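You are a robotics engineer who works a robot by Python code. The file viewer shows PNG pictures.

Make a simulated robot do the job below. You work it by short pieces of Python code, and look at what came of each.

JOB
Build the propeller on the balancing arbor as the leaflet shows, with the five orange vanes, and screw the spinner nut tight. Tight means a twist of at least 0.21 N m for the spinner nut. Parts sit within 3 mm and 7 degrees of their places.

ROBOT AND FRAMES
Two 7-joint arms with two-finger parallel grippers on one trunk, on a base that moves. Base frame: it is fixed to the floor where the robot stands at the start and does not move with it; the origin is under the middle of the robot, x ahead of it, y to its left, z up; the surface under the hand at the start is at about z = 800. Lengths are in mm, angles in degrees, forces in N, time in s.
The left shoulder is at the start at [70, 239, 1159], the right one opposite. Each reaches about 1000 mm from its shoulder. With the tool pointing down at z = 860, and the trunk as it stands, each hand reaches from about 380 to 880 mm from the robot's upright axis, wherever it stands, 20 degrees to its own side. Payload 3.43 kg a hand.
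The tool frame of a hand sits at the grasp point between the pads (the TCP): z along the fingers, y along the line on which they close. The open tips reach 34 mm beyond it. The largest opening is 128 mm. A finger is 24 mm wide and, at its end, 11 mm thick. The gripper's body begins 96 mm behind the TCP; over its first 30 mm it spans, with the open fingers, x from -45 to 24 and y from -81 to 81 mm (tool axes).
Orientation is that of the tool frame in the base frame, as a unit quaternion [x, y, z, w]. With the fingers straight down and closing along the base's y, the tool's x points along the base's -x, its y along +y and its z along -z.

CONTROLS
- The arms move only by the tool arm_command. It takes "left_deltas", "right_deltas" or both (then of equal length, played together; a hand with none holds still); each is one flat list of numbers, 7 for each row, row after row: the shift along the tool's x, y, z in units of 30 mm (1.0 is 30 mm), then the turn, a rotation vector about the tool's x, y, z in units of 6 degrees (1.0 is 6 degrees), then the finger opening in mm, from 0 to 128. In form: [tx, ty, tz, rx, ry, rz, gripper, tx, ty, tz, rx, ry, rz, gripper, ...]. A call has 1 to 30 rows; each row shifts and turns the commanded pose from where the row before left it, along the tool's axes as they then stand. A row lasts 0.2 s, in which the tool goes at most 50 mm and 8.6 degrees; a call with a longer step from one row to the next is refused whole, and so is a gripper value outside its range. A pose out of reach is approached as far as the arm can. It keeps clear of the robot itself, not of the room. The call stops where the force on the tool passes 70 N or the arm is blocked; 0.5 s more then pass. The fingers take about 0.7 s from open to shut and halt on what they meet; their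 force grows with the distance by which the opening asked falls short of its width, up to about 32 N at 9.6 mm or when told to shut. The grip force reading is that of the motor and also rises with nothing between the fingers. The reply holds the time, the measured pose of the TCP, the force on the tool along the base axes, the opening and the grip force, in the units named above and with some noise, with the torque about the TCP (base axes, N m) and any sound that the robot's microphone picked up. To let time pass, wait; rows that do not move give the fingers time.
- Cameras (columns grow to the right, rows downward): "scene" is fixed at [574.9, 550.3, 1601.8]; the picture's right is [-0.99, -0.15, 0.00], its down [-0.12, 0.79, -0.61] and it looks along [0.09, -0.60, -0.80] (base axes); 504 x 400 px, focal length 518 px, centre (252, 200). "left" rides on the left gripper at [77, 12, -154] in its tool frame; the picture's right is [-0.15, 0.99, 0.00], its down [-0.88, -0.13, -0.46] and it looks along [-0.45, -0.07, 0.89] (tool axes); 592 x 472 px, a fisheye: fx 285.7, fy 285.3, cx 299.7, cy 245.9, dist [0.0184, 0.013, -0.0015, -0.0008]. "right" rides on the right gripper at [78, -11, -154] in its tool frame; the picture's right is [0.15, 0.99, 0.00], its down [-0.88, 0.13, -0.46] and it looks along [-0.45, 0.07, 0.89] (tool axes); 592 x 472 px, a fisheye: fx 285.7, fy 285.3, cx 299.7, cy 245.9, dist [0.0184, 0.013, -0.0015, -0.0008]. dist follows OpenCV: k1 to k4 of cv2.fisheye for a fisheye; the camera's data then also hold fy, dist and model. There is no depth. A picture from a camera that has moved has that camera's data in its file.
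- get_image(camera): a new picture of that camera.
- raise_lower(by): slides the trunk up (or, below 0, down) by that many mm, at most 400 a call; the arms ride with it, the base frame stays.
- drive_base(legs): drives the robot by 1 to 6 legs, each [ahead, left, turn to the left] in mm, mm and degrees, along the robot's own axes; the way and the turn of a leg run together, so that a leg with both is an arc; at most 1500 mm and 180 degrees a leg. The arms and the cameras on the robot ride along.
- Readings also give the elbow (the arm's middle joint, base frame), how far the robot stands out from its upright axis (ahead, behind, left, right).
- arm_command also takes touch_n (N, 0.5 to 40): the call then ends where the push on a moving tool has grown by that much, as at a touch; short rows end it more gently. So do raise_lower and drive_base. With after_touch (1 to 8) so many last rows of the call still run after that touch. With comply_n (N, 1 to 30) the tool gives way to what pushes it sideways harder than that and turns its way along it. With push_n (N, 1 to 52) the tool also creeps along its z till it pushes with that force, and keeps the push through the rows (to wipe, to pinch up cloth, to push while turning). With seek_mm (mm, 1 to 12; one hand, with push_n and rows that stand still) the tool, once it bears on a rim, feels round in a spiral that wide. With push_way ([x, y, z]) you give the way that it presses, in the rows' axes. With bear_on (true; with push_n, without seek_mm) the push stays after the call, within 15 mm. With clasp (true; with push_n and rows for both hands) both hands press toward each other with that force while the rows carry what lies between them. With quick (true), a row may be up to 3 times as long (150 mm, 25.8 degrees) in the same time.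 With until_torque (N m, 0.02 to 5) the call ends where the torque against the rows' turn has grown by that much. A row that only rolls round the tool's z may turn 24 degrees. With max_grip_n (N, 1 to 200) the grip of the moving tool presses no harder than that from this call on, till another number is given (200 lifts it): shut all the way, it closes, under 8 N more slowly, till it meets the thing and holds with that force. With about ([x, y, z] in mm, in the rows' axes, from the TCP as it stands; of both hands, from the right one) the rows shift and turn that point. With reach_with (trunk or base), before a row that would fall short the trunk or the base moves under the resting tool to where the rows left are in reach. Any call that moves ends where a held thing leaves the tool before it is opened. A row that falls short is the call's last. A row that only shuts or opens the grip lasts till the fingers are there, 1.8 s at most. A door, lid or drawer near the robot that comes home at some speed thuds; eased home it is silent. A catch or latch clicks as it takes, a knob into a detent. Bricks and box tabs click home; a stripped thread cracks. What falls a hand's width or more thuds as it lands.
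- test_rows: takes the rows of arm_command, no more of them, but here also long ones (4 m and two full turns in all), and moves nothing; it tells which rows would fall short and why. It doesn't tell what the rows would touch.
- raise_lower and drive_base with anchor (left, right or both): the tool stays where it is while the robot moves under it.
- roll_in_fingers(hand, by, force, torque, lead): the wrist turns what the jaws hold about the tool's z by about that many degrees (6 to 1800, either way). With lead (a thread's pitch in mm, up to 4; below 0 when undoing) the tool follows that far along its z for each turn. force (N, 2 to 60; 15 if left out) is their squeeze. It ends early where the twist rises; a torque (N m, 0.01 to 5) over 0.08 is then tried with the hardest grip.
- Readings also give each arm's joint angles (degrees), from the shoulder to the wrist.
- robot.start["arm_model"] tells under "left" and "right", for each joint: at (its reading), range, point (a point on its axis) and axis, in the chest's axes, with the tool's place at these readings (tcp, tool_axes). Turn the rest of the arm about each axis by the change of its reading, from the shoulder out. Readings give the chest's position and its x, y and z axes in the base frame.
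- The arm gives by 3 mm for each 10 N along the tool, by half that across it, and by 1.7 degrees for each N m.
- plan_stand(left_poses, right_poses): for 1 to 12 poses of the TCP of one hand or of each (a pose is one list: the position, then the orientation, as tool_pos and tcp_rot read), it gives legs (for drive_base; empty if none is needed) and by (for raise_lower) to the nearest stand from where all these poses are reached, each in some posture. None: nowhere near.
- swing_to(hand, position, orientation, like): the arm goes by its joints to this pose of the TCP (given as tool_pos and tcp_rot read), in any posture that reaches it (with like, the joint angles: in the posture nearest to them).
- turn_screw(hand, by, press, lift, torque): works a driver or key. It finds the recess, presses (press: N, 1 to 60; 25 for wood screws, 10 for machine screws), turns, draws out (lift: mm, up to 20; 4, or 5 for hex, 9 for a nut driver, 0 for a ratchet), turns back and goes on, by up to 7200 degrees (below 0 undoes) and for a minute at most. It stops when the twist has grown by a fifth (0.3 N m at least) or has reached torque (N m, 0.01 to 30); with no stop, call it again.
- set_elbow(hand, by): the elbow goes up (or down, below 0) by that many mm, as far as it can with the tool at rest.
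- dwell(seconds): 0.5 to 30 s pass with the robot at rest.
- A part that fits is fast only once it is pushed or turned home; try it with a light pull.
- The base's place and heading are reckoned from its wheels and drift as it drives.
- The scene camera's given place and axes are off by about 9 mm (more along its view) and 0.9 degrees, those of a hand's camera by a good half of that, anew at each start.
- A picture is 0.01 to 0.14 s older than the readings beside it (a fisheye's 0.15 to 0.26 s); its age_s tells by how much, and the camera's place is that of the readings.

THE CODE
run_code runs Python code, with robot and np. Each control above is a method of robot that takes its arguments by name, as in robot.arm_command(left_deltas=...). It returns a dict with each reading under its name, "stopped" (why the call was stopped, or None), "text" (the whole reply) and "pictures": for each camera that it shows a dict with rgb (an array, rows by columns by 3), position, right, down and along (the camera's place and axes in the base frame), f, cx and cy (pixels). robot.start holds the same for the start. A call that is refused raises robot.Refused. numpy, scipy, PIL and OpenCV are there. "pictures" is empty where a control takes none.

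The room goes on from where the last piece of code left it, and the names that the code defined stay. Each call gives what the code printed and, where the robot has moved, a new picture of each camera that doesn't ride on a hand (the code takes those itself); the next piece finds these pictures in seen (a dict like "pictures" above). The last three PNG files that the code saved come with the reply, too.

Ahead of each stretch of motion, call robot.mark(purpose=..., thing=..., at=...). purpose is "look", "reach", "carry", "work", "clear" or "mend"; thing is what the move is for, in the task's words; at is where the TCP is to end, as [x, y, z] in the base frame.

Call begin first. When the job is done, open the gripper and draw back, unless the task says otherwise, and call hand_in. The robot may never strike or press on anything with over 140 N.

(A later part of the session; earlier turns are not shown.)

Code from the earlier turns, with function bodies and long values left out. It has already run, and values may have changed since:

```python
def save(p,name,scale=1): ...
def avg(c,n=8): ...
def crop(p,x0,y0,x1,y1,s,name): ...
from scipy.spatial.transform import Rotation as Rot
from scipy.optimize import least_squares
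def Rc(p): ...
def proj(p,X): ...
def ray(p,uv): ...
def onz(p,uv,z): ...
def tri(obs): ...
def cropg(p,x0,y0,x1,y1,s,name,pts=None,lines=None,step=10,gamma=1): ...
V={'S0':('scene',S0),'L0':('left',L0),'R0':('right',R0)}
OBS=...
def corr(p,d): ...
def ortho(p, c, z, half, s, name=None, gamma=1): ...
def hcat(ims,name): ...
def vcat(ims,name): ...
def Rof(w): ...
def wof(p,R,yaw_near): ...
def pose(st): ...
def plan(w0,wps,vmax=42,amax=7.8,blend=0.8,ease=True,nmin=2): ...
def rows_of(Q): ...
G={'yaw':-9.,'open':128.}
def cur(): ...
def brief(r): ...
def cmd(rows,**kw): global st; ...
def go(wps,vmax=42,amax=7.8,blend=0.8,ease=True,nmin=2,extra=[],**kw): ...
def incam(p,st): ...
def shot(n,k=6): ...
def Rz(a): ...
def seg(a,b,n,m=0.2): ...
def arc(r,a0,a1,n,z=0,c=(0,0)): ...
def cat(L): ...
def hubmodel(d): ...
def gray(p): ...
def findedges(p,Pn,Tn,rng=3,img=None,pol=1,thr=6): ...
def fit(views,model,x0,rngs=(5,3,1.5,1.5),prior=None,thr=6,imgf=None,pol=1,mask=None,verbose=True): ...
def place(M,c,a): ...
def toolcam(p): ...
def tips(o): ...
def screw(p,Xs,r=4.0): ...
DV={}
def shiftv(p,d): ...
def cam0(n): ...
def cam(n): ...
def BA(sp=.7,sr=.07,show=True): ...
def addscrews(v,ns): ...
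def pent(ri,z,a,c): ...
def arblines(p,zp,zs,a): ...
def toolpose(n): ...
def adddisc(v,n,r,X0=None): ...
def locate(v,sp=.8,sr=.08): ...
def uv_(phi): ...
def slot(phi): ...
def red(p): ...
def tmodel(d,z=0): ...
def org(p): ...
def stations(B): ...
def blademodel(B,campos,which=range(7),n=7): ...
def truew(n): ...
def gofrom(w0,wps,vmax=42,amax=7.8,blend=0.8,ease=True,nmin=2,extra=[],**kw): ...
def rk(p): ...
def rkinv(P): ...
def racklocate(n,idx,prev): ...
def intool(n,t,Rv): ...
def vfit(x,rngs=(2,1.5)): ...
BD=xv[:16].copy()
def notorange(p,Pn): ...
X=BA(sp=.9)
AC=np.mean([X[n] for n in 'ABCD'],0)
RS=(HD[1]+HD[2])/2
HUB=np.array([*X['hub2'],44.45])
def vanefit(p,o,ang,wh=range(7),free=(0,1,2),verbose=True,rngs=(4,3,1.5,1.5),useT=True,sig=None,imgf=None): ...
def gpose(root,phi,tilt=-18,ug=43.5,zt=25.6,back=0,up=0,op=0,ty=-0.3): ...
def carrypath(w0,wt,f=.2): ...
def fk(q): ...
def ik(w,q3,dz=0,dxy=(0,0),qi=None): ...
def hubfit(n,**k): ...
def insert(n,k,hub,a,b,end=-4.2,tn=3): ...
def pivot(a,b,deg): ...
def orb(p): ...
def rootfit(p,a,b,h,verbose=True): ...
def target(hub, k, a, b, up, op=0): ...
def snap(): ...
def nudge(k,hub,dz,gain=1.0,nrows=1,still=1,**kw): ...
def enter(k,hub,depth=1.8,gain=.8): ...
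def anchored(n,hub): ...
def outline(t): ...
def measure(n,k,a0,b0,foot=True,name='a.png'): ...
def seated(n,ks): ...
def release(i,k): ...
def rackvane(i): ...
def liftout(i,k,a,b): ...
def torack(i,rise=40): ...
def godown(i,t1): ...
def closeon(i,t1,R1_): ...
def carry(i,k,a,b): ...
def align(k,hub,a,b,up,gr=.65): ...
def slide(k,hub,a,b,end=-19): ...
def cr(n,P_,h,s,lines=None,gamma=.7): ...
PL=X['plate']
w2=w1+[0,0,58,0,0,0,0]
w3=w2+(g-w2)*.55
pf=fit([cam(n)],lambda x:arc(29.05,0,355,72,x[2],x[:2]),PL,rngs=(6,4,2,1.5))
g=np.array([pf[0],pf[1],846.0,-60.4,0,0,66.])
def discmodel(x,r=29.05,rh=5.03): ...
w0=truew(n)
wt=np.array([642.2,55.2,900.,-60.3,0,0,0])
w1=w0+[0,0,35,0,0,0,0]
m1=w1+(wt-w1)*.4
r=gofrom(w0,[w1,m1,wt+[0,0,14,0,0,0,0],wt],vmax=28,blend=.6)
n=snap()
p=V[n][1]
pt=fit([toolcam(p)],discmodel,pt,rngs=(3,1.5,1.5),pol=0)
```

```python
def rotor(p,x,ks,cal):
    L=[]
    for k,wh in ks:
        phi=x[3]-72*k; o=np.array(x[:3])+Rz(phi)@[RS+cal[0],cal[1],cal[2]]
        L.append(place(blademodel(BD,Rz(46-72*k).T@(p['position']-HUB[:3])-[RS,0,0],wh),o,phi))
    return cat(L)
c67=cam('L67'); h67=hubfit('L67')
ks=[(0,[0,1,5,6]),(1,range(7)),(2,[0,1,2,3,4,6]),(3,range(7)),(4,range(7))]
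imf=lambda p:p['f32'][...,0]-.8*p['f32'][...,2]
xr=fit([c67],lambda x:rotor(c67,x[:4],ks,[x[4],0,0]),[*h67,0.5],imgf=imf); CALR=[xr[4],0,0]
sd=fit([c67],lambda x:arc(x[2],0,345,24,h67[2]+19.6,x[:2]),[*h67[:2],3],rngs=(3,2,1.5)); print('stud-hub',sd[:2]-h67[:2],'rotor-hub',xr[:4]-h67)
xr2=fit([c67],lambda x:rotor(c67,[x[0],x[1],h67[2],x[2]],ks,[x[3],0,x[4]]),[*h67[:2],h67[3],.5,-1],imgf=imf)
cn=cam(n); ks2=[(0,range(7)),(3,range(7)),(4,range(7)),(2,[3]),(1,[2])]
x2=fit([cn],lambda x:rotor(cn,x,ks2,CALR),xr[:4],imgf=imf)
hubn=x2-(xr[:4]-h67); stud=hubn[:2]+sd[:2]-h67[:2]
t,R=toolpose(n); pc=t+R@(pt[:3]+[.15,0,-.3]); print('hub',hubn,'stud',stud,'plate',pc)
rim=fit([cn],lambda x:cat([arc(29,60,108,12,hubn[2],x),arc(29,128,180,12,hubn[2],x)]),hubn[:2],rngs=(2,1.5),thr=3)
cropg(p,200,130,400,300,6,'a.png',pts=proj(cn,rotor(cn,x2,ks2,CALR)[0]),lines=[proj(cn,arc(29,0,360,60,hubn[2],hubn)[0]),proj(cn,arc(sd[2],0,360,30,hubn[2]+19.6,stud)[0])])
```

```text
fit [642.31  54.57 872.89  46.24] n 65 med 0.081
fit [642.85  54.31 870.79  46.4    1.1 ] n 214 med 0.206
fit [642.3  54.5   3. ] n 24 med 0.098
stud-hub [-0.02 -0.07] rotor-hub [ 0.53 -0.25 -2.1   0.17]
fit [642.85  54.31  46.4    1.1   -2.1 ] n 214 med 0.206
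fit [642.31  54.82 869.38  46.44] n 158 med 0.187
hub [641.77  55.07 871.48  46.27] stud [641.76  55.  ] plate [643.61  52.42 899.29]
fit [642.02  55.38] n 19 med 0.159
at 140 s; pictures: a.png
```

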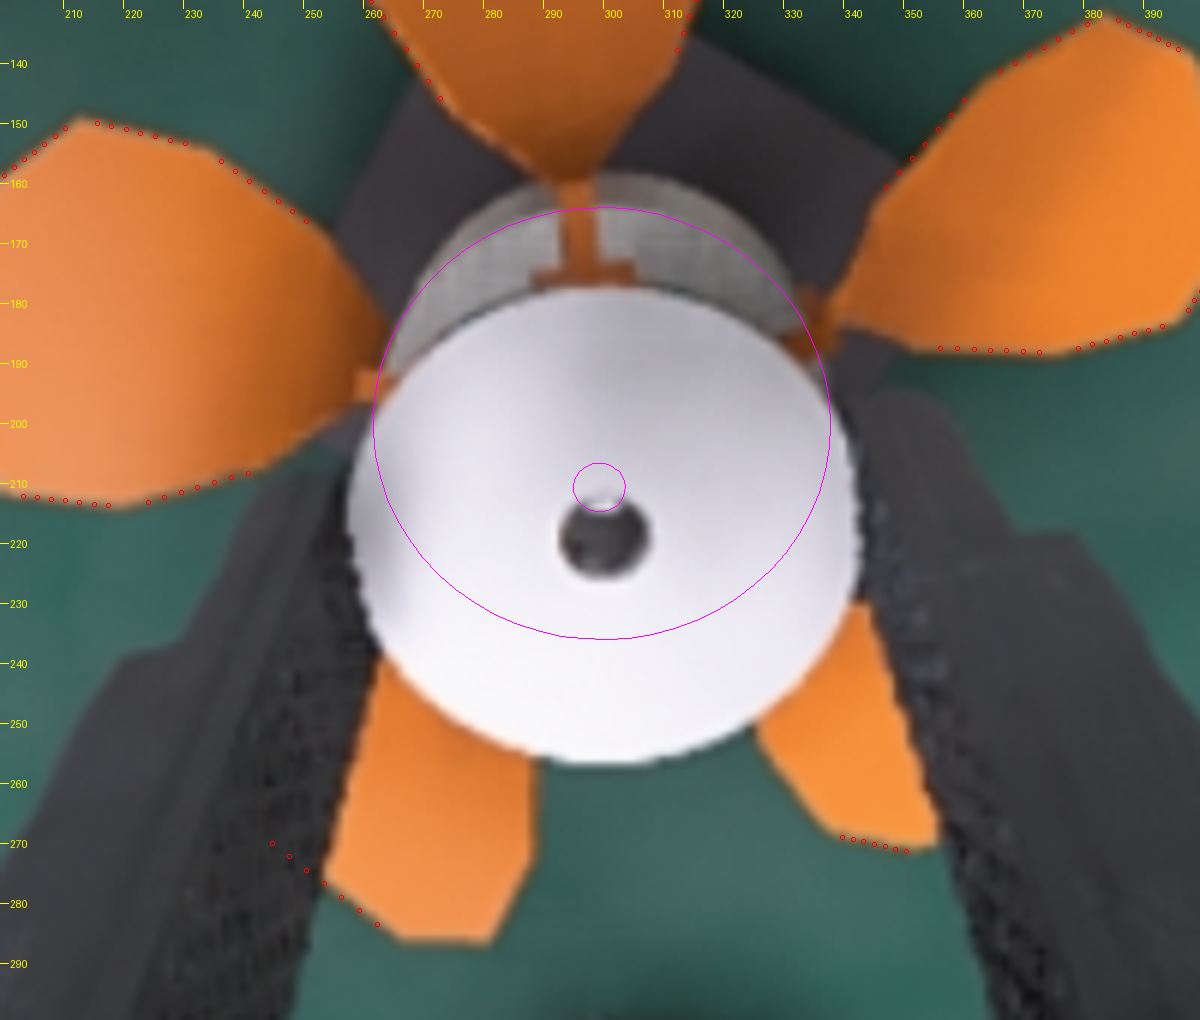

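```python
def shift(d,nrows=1,still=0,op=0,**kw):
    R=toolpose(G['n'])[1]; r=cmd([[*(R.T@np.array(d,float)/30/nrows),0,0,0,op]]*nrows+[[0,0,0,0,0,0,op]]*still,**kw); brief(r); return r
def platecheck():
    global pt
    n=snap(); p=V[n][1]; cn=cam(n)
    pt=fit([toolcam(p)],discmodel,pt,rngs=(3,1.5,1.5),pol=0)
    x2=fit([cn],lambda x:rotor(cn,x,ks2[:3],CALR),xr[:4],imgf=imf); hubn=x2-(xr[:4]-h67); stud=hubn[:2]+[.25,.2]
    t,R=toolpose(n); pc=t+R@(pt[:3]+[.15,0,-.3]); e=pc-[*stud,hubn[2]]; print('hub',hubn,'plate-stud',e)
    cropg(p,230,150,370,280,8,'a.png',lines=[proj(cn,arc(29,0,360,60,hubn[2],hubn)[0]),proj(cn,arc(sd[2],0,360,30,hubn[2]+19.6,stud)[0])]); return e
shift([-1.6,2.8,-3.2],nrows=2,still=1)
e=platecheck()
```

```text
t 140.6 w [643.3   56.1  927.1  -60.26   0.37   0.18] F [-0.7, 0.7, 0.2] M [-0.01, 0.01, -0.04] open 56.2 32.1 stop None J [97.0, 33.9, -97.8, 117.8, 93.5, -83.8, 32.2]
fit [ 0.31  0.1  29.28  0.77  0.06] n 82 med 0.107
fit [642.47  54.44 869.87  46.32] n 147 med 0.146
hub [641.94  54.69 871.96  46.15] plate-stud [-0.05  0.73 24.42]
at 141 s; pictures: scene, a.png
```

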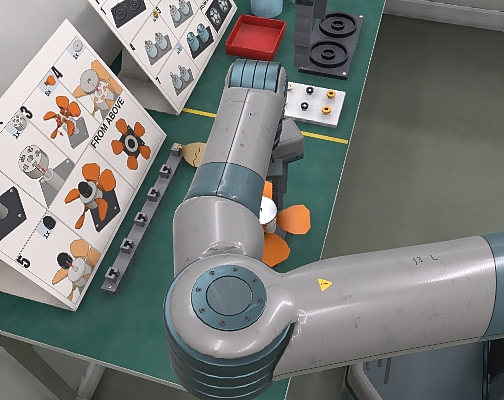

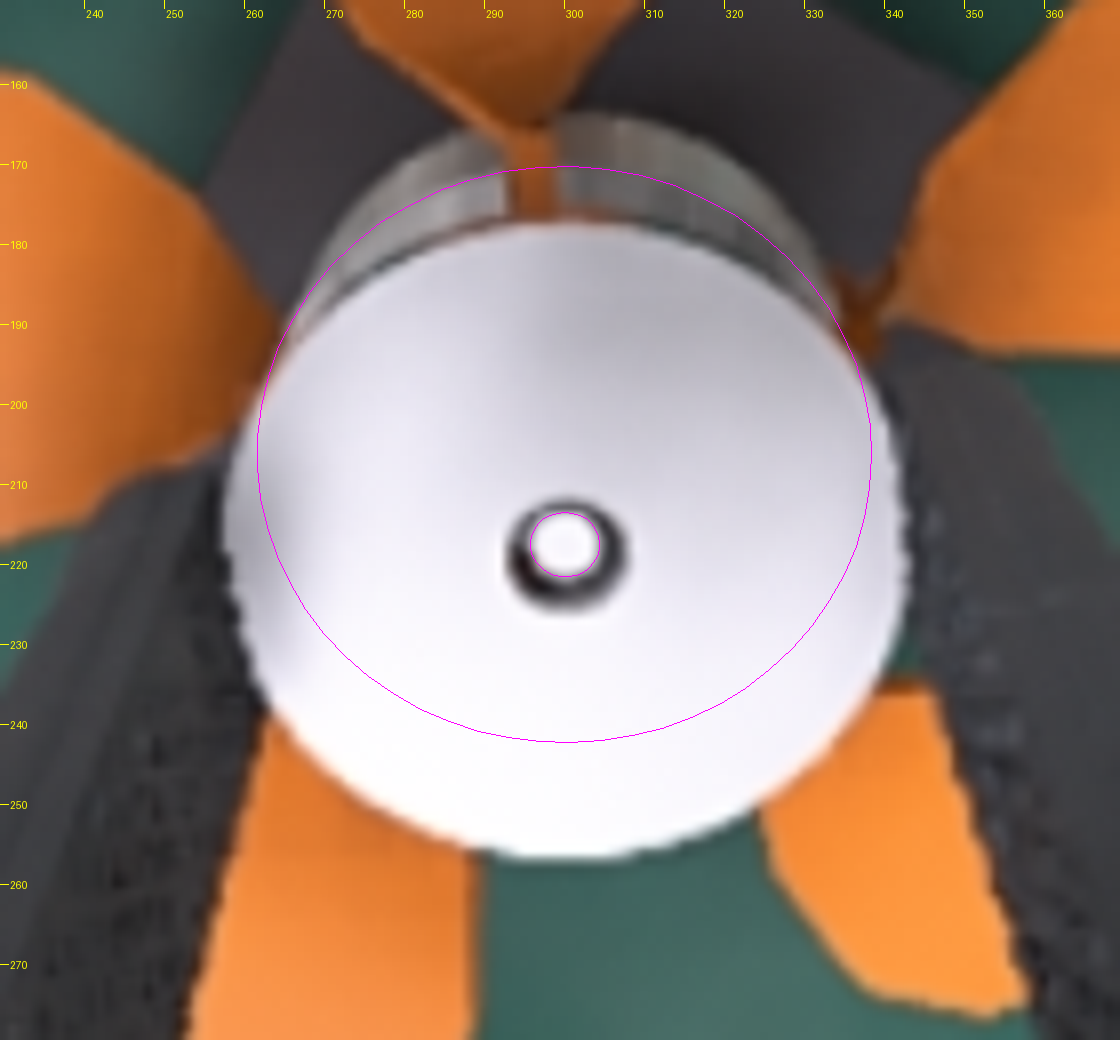

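```python
R=toolpose(G['n'])[1]
ds=[[0,-.65,-1]]+[[0,0,-2]]*2+[[0,0,-3]]*3+[[0,0,-1.1]]*5
r=cmd([[*(R.T@np.array(d)/30),0,0,0,0] for d in ds],touch_n=2.5); brief(r)
e=platecheck()
R4=avg('right',8); V['R4']=('right',R4); DV['R4']=DV['R1'].copy(); cr('R4',[642,55,872],60,8).save('b.png')
```

```text
t 143.3 w [643.    55.   908.4  -60.16   0.31   0.08] F [0.6, -0.3, 1.7] M [-0.02, -0.01, 0.03] open 56.2 32.1 stop None J [96.0, 33.6, -99.6, 117.7, 91.6, -82.1, 32.5]
fit [ 0.33  0.07 29.14  0.41  0.2 ] n 78 med 0.12
fit [642.59  53.16 870.18  46.34] n 147 med 0.185
hub [642.05  53.41 872.28  46.17] plate-stud [-0.21  0.29  5.99]
at 143 s; pictures: scene, a.png, b.png
```

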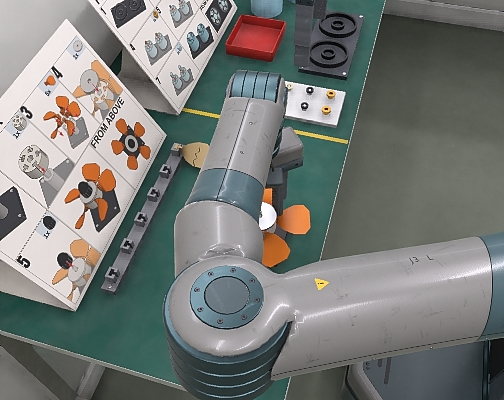

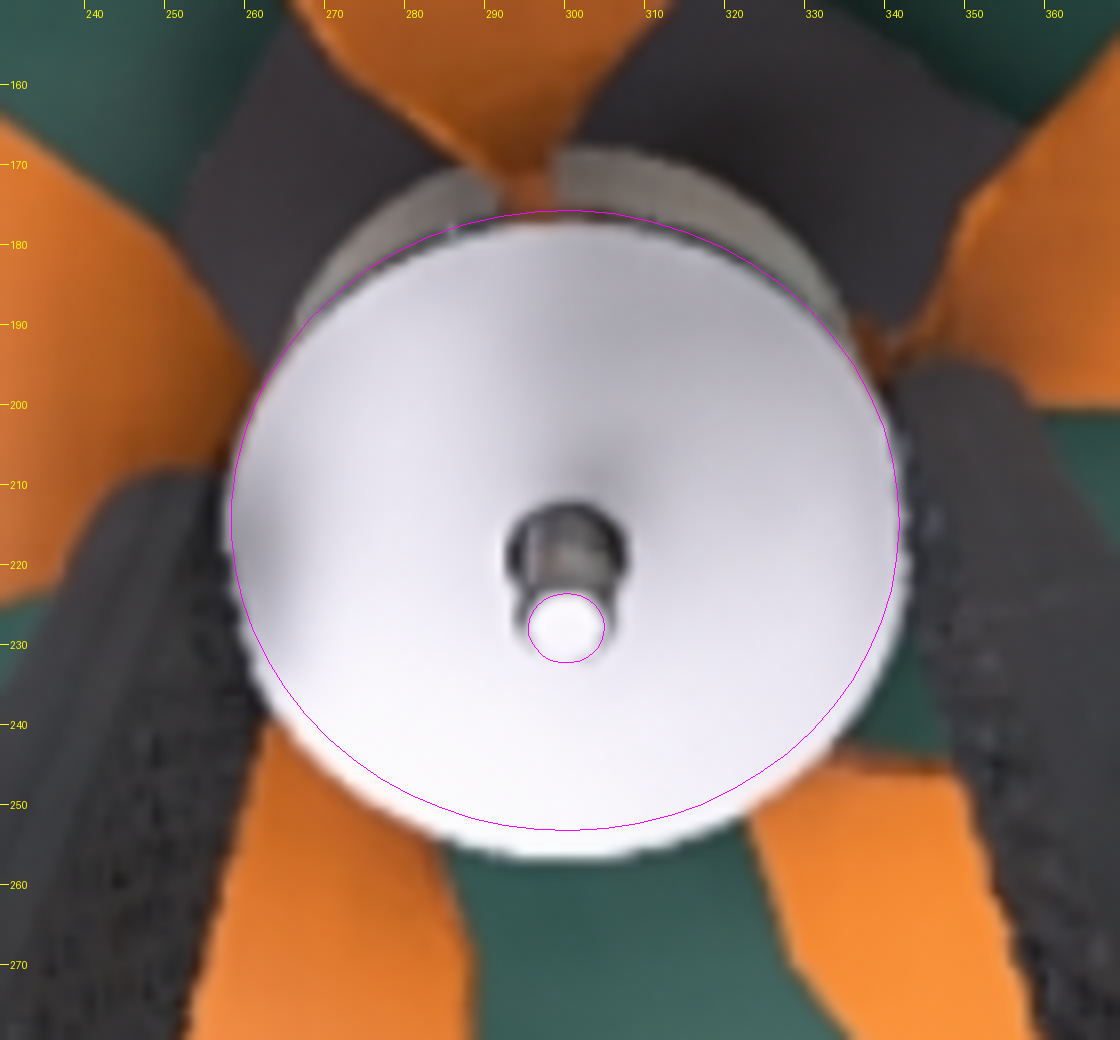

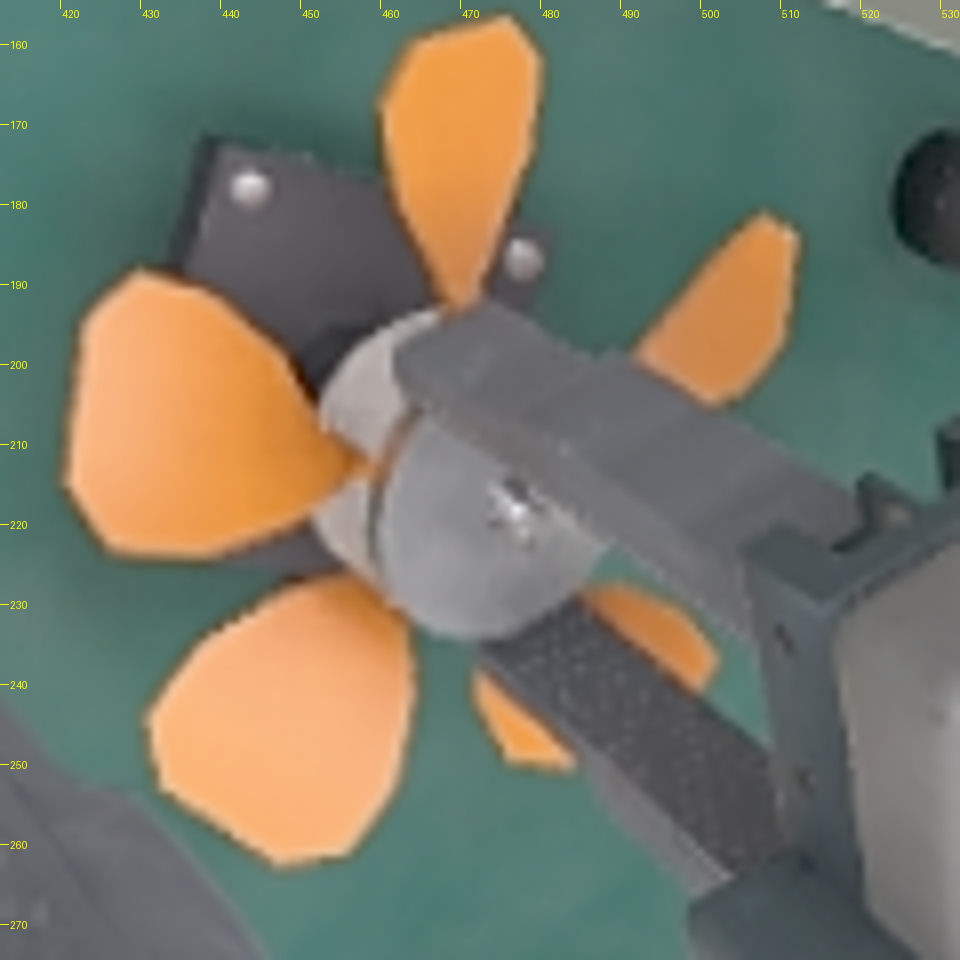

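```python
robot.mark(purpose="clear",thing="clamp plate",at=[643,55,945])
r=cmd([[0,0,-.6/30,0,0,0,66]]); brief(r)
n=snap(); cropg(V[n][1],230,150,370,280,6,'b.png')
robot.mark(purpose="reach",thing="spinner nut",at=[589,233,837])
w0=truew(n); w1=w0+[0,0,42,0,0,0,0]; g=np.array([589.3,233,872,10,0,0,50.]); m1=w1+(g-w1)*.5; m1[2]=w1[2]-5
r=gofrom(w0,[w1,m1,g+[0,0,35,0,0,0,0],g],vmax=34,blend=.6)
n=snap(); p=V[n][1]; print(truew(n))
cropg(p,250,160,350,250,12,'a.png',lines=[proj(cam(n),arc(16.3,0,360,50,z,[589.3,233])[0]) for z in (799.5,812)],gamma=.5)
```

```text
t 143.9 w [642.7   55.4  908.7  -60.26   0.53   0.22] F [0.2, -0.5, 1.5] M [-0.03, 0.03, 0.03] open 66.4 0.3 stop None J [96.0, 33.7, -99.5, 117.7, 91.8, -82.1, 32.4]
t 147.3 w [589.9  232.9  871.7    9.76   0.25  -0.21] F [0.5, 0.5, 0.1] M [0.03, 0.01, -0.01] open 51.7 0.1 stop None J [94.8, 60.8, -105.5, 134.3, 83.3, -80.0, 92.6]
[589.72 233.44 871.41   9.73   0.22  -0.26  50.  ]
at 147 s; pictures: scene, b.png, a.png
```

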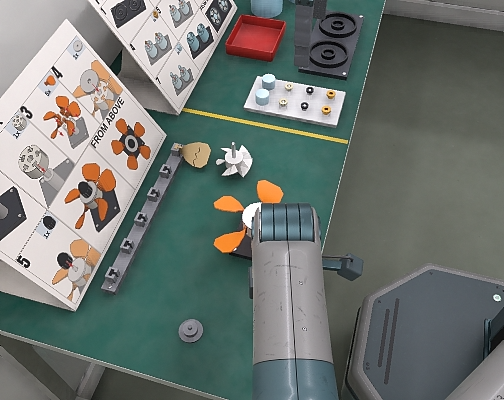

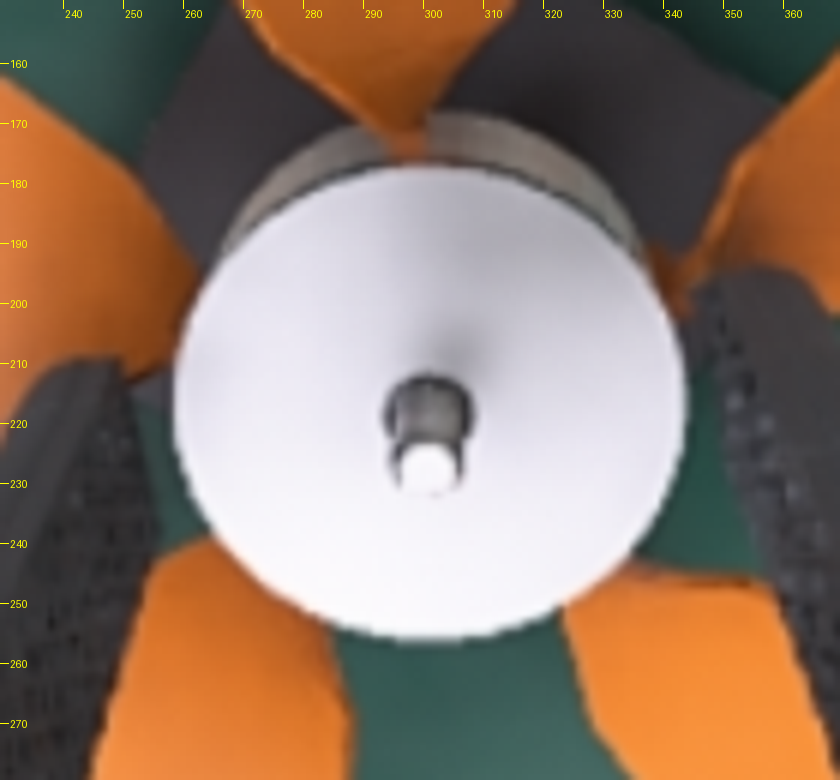

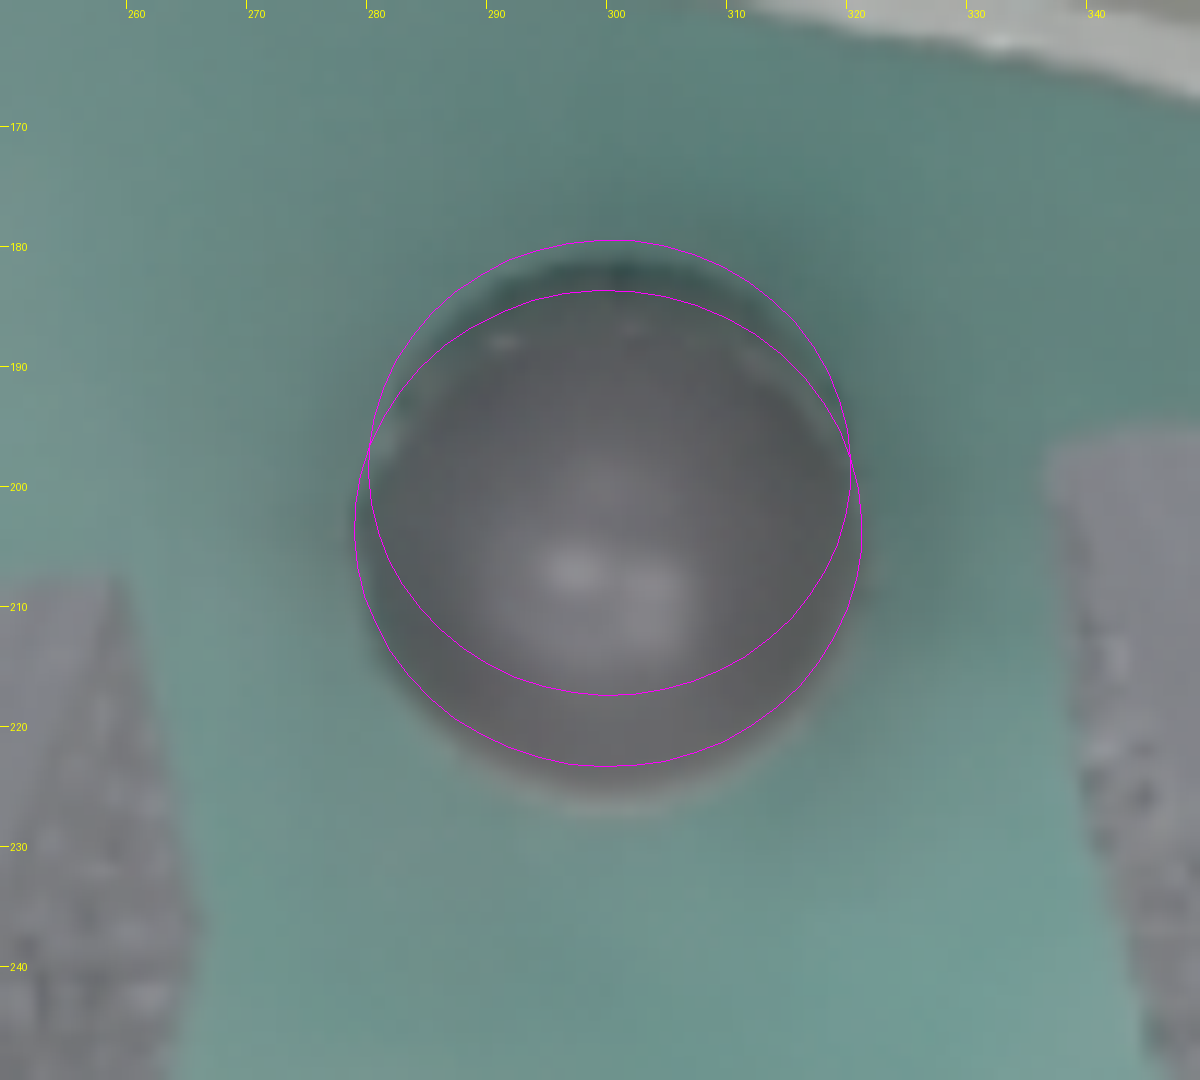

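```python
def nutsil(cp,c,dims,up=np.array([0,0,1.]),N=48):
    Rn,hc,hd=dims; c=np.array(c,float); d=c+up*hc-cp; D=np.linalg.norm(d); d/=D
    e1=np.cross(d,up); e1/=np.linalg.norm(e1); e2=np.cross(e1,d)
    t=(np.arange(N)+.5)*2*np.pi/N; n0=np.cos(t)[:,None]*e1+np.sin(t)[:,None]*e2; T=-np.sin(t)[:,None]*e1+np.cos(t)[:,None]*e2
    nn=n0-d*Rn/D; nz=nn@up; nxy=nn-nz[:,None]*up; m=np.linalg.norm(nxy,axis=1)
    lo=Rn*nxy/m[:,None]; hi=up*hc+(Rn**2*nxy+hd**2*nz[:,None]*up)/np.sqrt(Rn**2*m**2+hd**2*nz**2)[:,None]
    return c+np.where((nz<0)[:,None],lo,hi),T
dark=lambda p:-p['f32'][...,1]
vs=[cam(k) for k in ['L0','L1','L4','L5','L5b','L11','S0','R1']]
x=np.array([588.8,232.8,799.5,16.3,14,20.])
for rng in (3,2,1.5):
    E=[findedges(c,*nutsil(c['position'],x[:3],x[3:]),rng,dark(c),thr=3) for c in vs]
    s=least_squares(lambda x:np.concatenate([((proj(c,nutsil(c['position'],x[:3],x[3:])[0])-q)*nn).sum(1)[ok] for c,(q,nn,ok) in zip(vs,E)]),x,loss='cauchy',f_scale=.3); x=s.x
print(x,np.median(np.abs(s.fun))); ND=x[3:].copy(); NZ=x[2]
cn=cam(n)
nf=fit([cn],lambda y:nutsil(cn['position'],y,ND),x[:3],imgf=dark,thr=3,prior=lambda y:np.array([(y[2]-NZ)*1.0]))
cropg(p,250,160,350,250,9,'a.png',pts=proj(cn,nutsil(cn['position'],nf,ND)[0]),gamma=.5)
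R5=avg('right',8); V['R5']=('right',R5); DV['R5']=DV['R1'].copy(); hcat([cr('R5',[642,55,872],60,6,gamma=1),cr(n,[642,55,872],120,3,gamma=1)],'b.png')
```

```text
[588.96 232.79 798.16  15.94   7.71  26.84] 0.22960262878600385
fit [590.26 233.34 798.78] n 45 med 0.161
at 147 s; pictures: a.png, b.png
```

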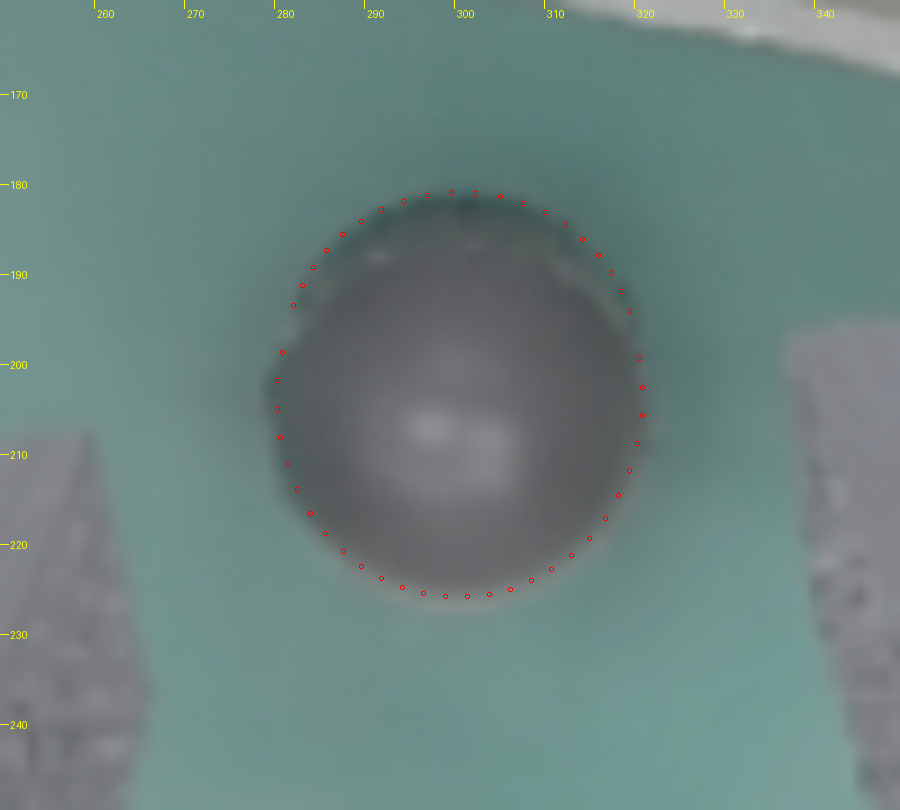

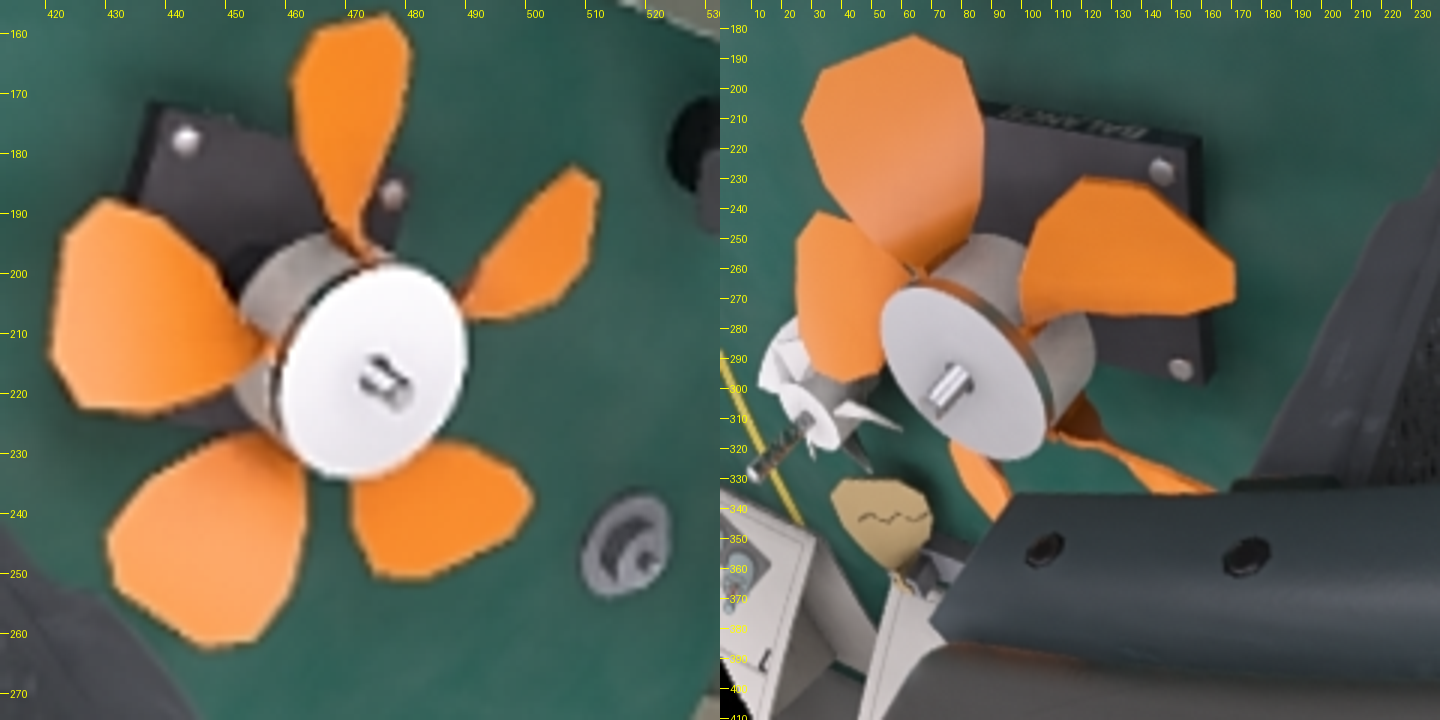

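```python
AX=np.array([-.55,.1,0])
g=np.array([nf[0],nf[1],837.0,9.8,0,0,40.]); g[:3]-=Rof(g)@AX
r=gofrom(truew(n),[g],vmax=12,extra=[[0,0,0,0,0,0,40]])
n=snap(); p=V[n][1]; cn=cam(n)
nf=fit([cn],lambda y:nutsil(cn['position'],y,ND),nf,imgf=dark,thr=3,prior=lambda y:np.array([(y[2]-798.8)*1.0]))
t,R=toolpose(n); nt=R.T@(nf-t); print(truew(n),'nut in tool',nt)
cropg(p,250,160,350,260,9,'a.png',pts=proj(cn,nutsil(cn['position'],nf,ND)[0]),gamma=.5)
```

```text
t 148.7 w [590.4  233.7  837.8   10.1   -0.24   0.09] F [0.4, 0.3, -0.1] M [-0.07, 0.02, 0.04] open 39.6 0.1 stop None J [90.8, 59.9, -106.9, 133.0, 78.9, -78.1, 93.4]
fit [589.43 233.05 796.84] n 37 med 0.186
[588.94 232.97 837.47  10.11  -0.29   0.05  40.  ] nut in tool [-0.54 -0.21 40.63]
at 149 s; pictures: scene, a.png
```

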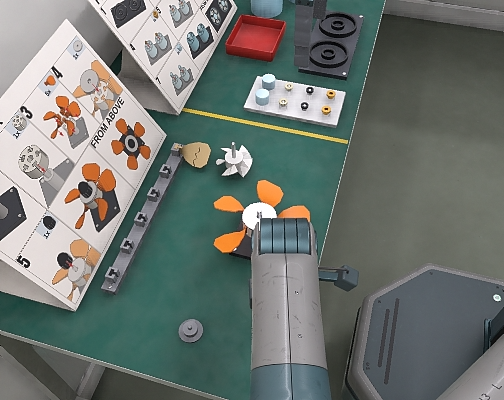

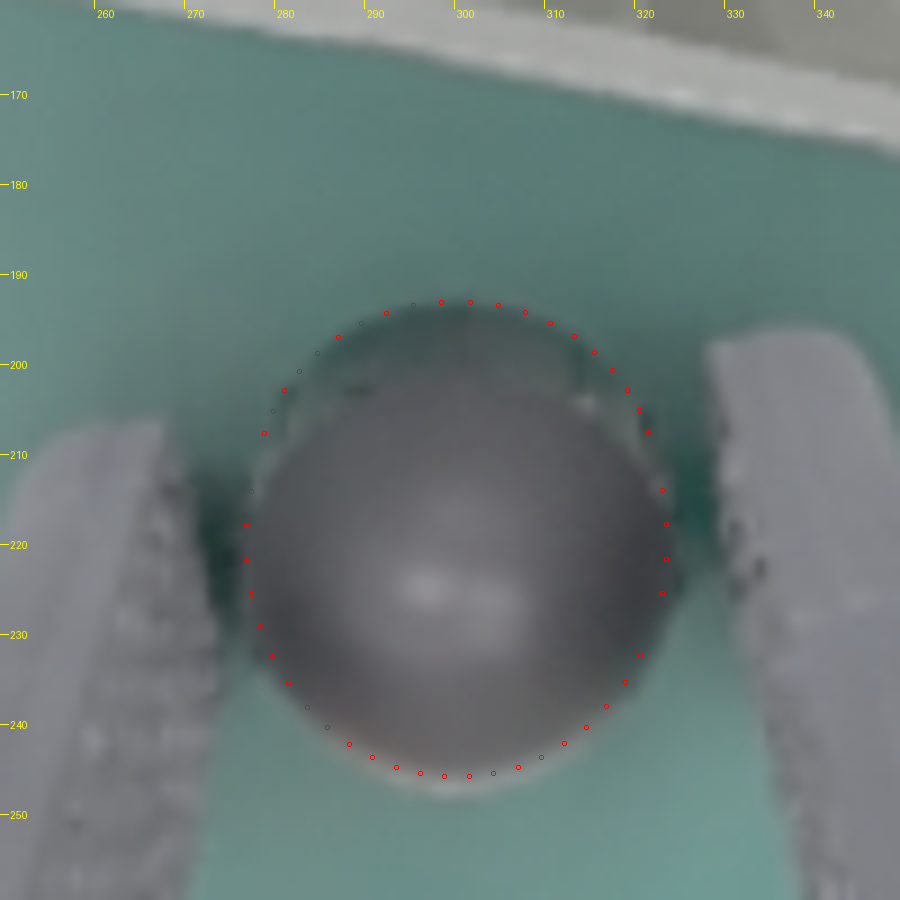

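```python
tc=toolcam(p)
def basearc(y,z): 
    m=arc(16,-70,70,24,z,y); return m[0],-m[1]
ba=fit([tc],lambda y:basearc(y,38.5),[0,0],imgf=dark,thr=2,rngs=(3,2,1.5))
dx=float(np.clip((ba[0]+.25)/2+.55,-1,1)); print(dx)
r=cmd([[dx/30,0,.6/30,0,0,0,40]]+[[0]*7]*2); brief(r)
n=snap(); p=V[n][1]; tc=toolcam(p); t,R=toolpose(n); NZT=37.9
ba=fit([tc],lambda y:basearc(y,NZT),[0,0],imgf=dark,thr=2,rngs=(3,2,1.5))
cropg(p,250,160,350,260,7,'b.png',pts=proj(tc,basearc(ba,NZT)[0]),gamma=.5)
robot.mark(purpose="carry",thing="spinner nut",at=[642,55,926])
w0=truew(n); wt=np.array([642.3,55.2,891.5+5+NZT,68,0,0,0])
w1=w0+[0,0,50,0,0,0,0]; m1=w1+(wt-w1)*.3; m1[2]=wt[2]+5
r=gofrom(w0,[w1,m1,wt+[0,0,14,0,0,0,0],wt],vmax=30,blend=.6)
n=snap(); p=V[n][1]; cn=cam(n)
cropg(p,100,50,500,350,3,'a.png',step=50,lines=[proj(cn,arc(29,0,360,60,877,HUB)[0])])
```

```text
fit [ 0.02 -0.09] n 20 med 0.074
0.6854979781883889
t 149.5 w [589.4  233.7  837.1   10.1   -0.24   0.09] F [-0.1, 1.0, -0.2] M [-0.02, -0.05, -0.01] open 30.0 32.2 stop None J [90.7, 60.0, -106.9, 132.9, 78.9, -78.0, 93.2]
fit [-0.6   0.19] n 22 med 0.126
t 152.4 w [642.3   53.8  937.2   68.08  -0.03   0.25] F [-0.2, -0.2, 0.4] M [0.01, -0.01, -0.02] open 30.0 31.4 stop None J [100.1, 33.5, -100.0, 117.7, 95.3, -82.0, 160.3]
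at 152 s; pictures: scene, b.png, a.png
```

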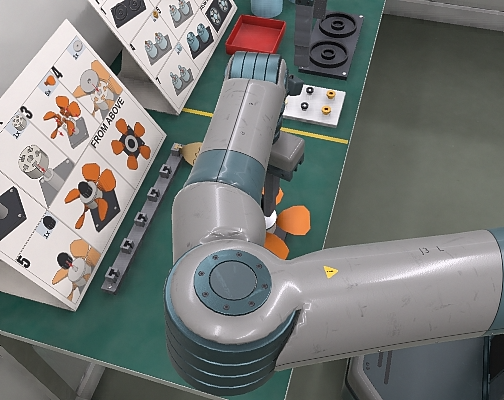

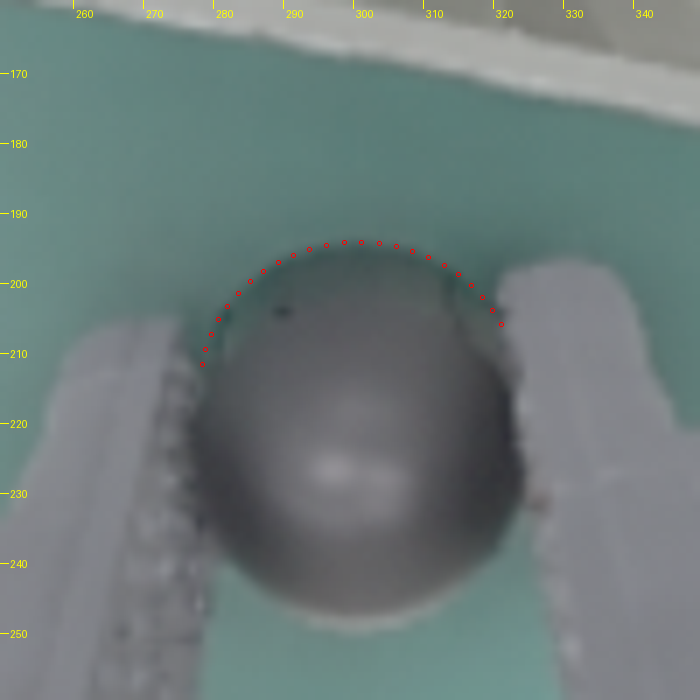

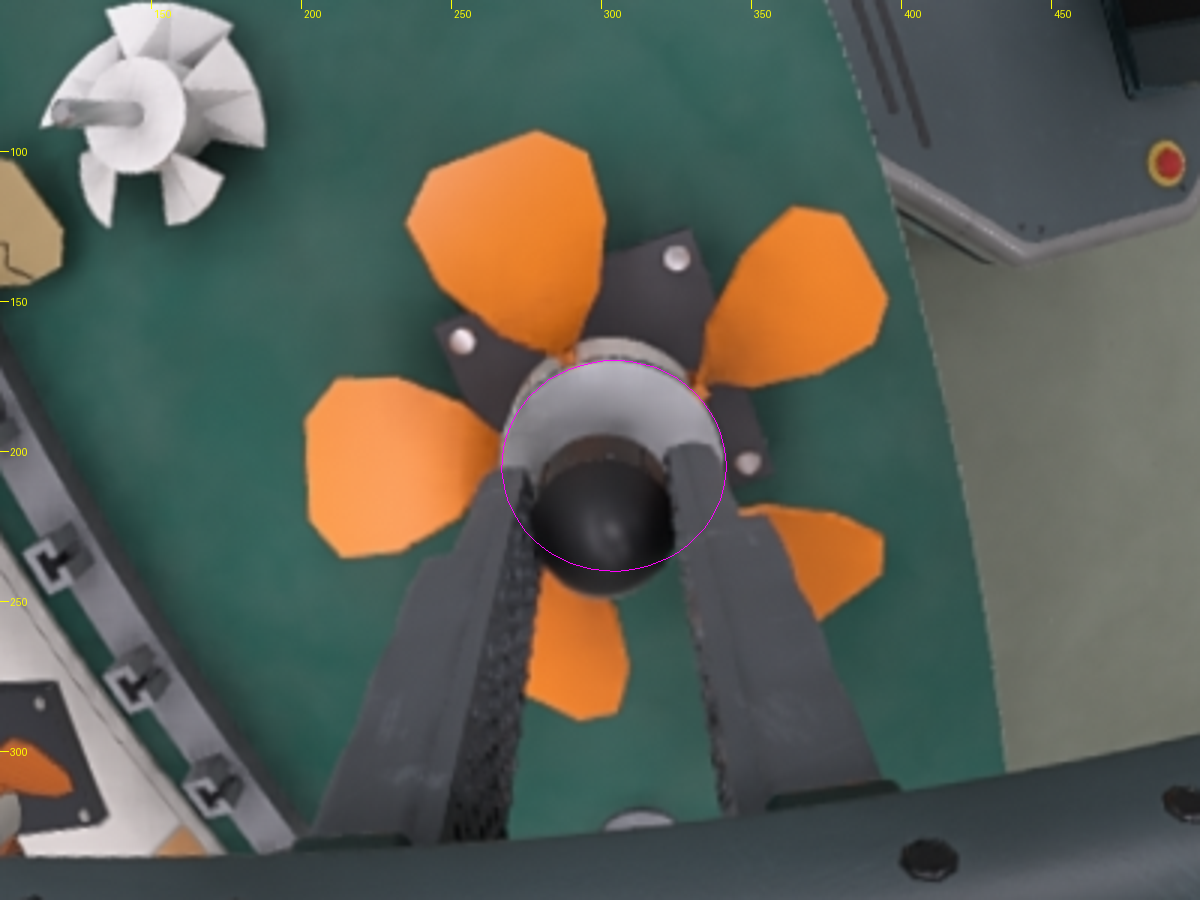

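```python
def nutcheck(ns='ABD',ks=[(1,range(7)),(2,range(7)),(3,range(7)),(4,[2,3,4])],new=True):
    n=snap() if new else G['n']; p=V[n][1]; tc=toolcam(p); DV[n]=np.zeros(6)
    for it in range(2):
        for q in ns: OBS[q][n]=tuple(screw(cam(n),X[q])[0])
        locate(n,sp=1.5,sr=.06)
    cn=cam(n)
    x2=fit([cn],lambda x:rotor(cn,x,ks,CALR),xr[:4],imgf=imf,verbose=False)
    ba=fit([tc],lambda y:basearc(y,NZT),[-.6,.2],imgf=dark,thr=2,rngs=(3,2,1.5),verbose=False)
    t,R=toolpose(n); nb=t+R@[*ba,NZT]; print('rotor',x2,'nut in tool',ba,'nut base',nb,'axis',AC[:2],truew(n))
    cropg(p,230,140,370,280,6,'a.png',pts=proj(tc,basearc(ba,NZT)[0]),lines=[proj(cn,arc(29,0,360,60,877,AC)[0])],gamma=.7)
    return nb
nb=nutcheck(new=False)
def rview(name='b.png'):
    V['R6']=('right',avg('right',8)); DV['R6']=DV['R1'].copy(); cr('R6',[642,55,880],40,10,gamma=.8).save(name)
rview()
```

```text
L77 [-1.46  0.2   0.9   0.01  0.02 -0.03] 2.595486780739985
L77 [-1.46  0.2   0.9   0.01  0.02 -0.03] 2.5949982687069264
rotor [642.26  56.06 870.16  45.25] nut in tool [-0.66  0.1 ] nut base [643.02  54.15 899.77] axis [641.61  55.24] [642.92  53.54 937.67  68.06  -0.04   0.09   0.  ]
at 152 s; pictures: a.png, b.png
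```

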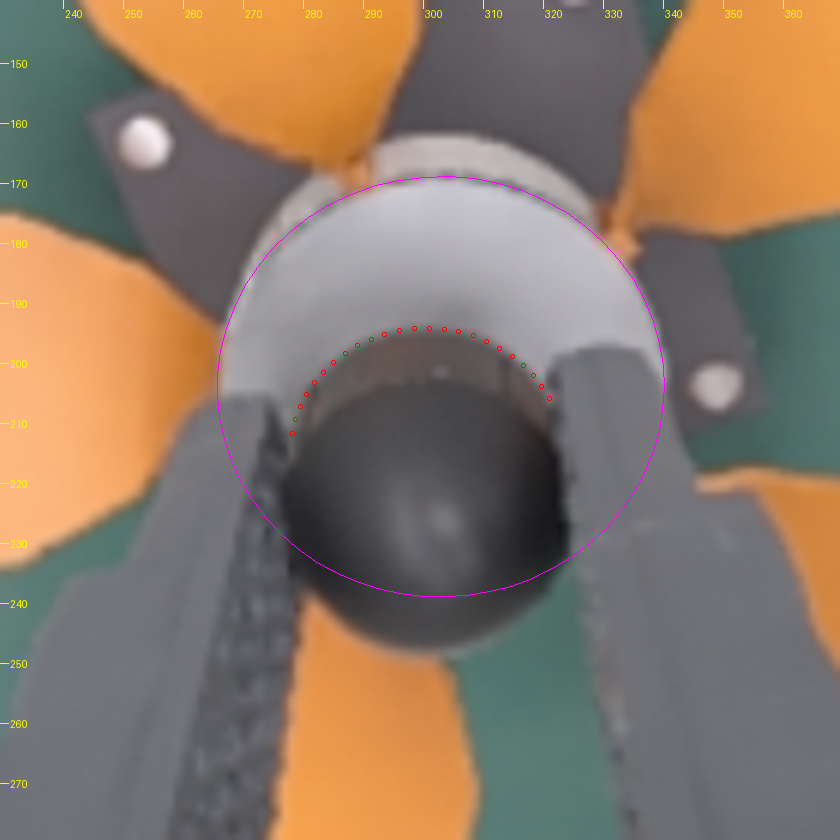

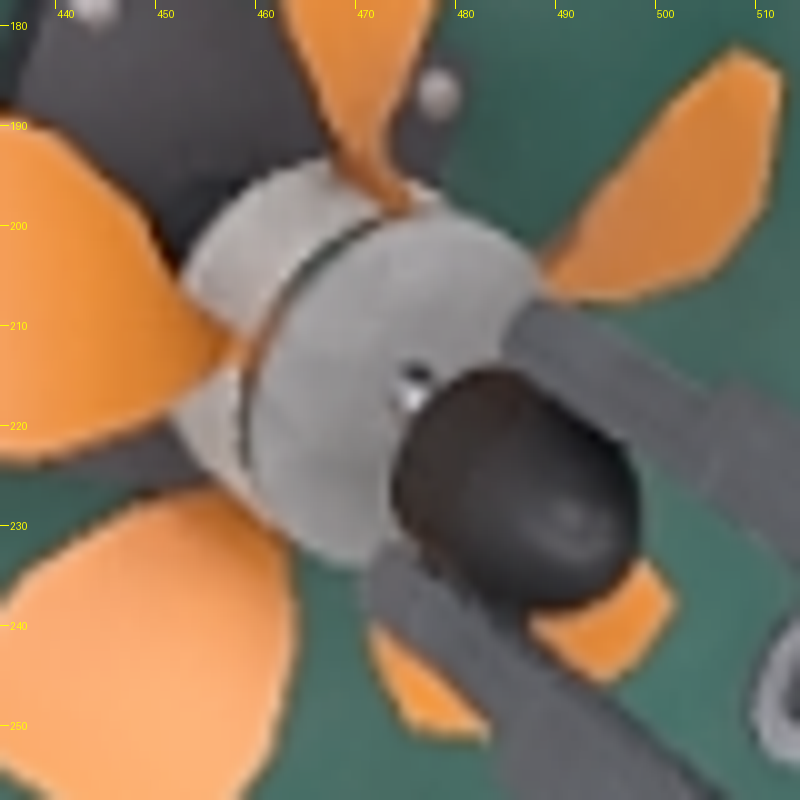

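```python
SA=np.array([641.7,55.3])
shift([*(SA-nb[:2]),893-nb[2]],nrows=2,still=1)
nb=nutcheck()
if np.abs(SA-nb[:2]).max()<1:
    R=toolpose(G['n'])[1]; ds=[[*((SA-nb[:2])*.8),-1]]+[[0,0,-1.3]]*12
    r=cmd([[*(R.T@np.array(d)/30),0,0,0,0] for d in ds],touch_n=4); brief(r)
    nb=nutcheck(); rview()
```

```text
t 153.1 w [642.7   54.2  931.2   68.08  -0.03   0.25] F [-0.2, -0.8, 0.0] M [0.01, -0.01, -0.01] open 30.0 32.6 stop None J [99.5, 33.6, -100.3, 118.1, 94.5, -81.7, 160.6]
L78 [-1.04 -0.13  1.19  0.    0.01  0.  ] 1.2175822228025084
L78 [-1.04 -0.13  1.19  0.    0.01  0.  ] 1.2159177092932831
rotor [642.33  56.12 870.5   45.2 ] nut in tool [-0.67  0.08] nut base [641.76  54.86 893.04] axis [641.61  55.24] [641.7   54.28 930.94  68.06  -0.11   0.17   0.  ]
t 155.6 w [642.2   55.3  921.    68.08  -0.03   0.25] F [1.1, -2.8, -0.9] M [-0.01, 0.02, 0.04] open 30.0 32.2 stop stopped in row 10 (left hand): the force on the tool changed by as much as was asked; the commanded pose now lies on the row's line, as far along as the tool got J [98.6, 33.7, -100.7, 118.1, 93.5, -81.3, 160.7]
L79 [-0.65 -0.8  -0.56 -0.    0.01 -0.04] 1.6294147281808542
L79 [-0.65 -0.8  -0.56 -0.    0.01 -0.04] 1.6310003009569067
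rotor [642.53  55.94 870.61  45.2 ] nut in tool [-0.61  0.1 ] nut base [641.93  55.12 882.75] axis [641.61  55.24] [641.99  54.56 920.65  68.06  -0.26   0.17   0.  ]
at 156 s; pictures: scene, a.png, b.png
```

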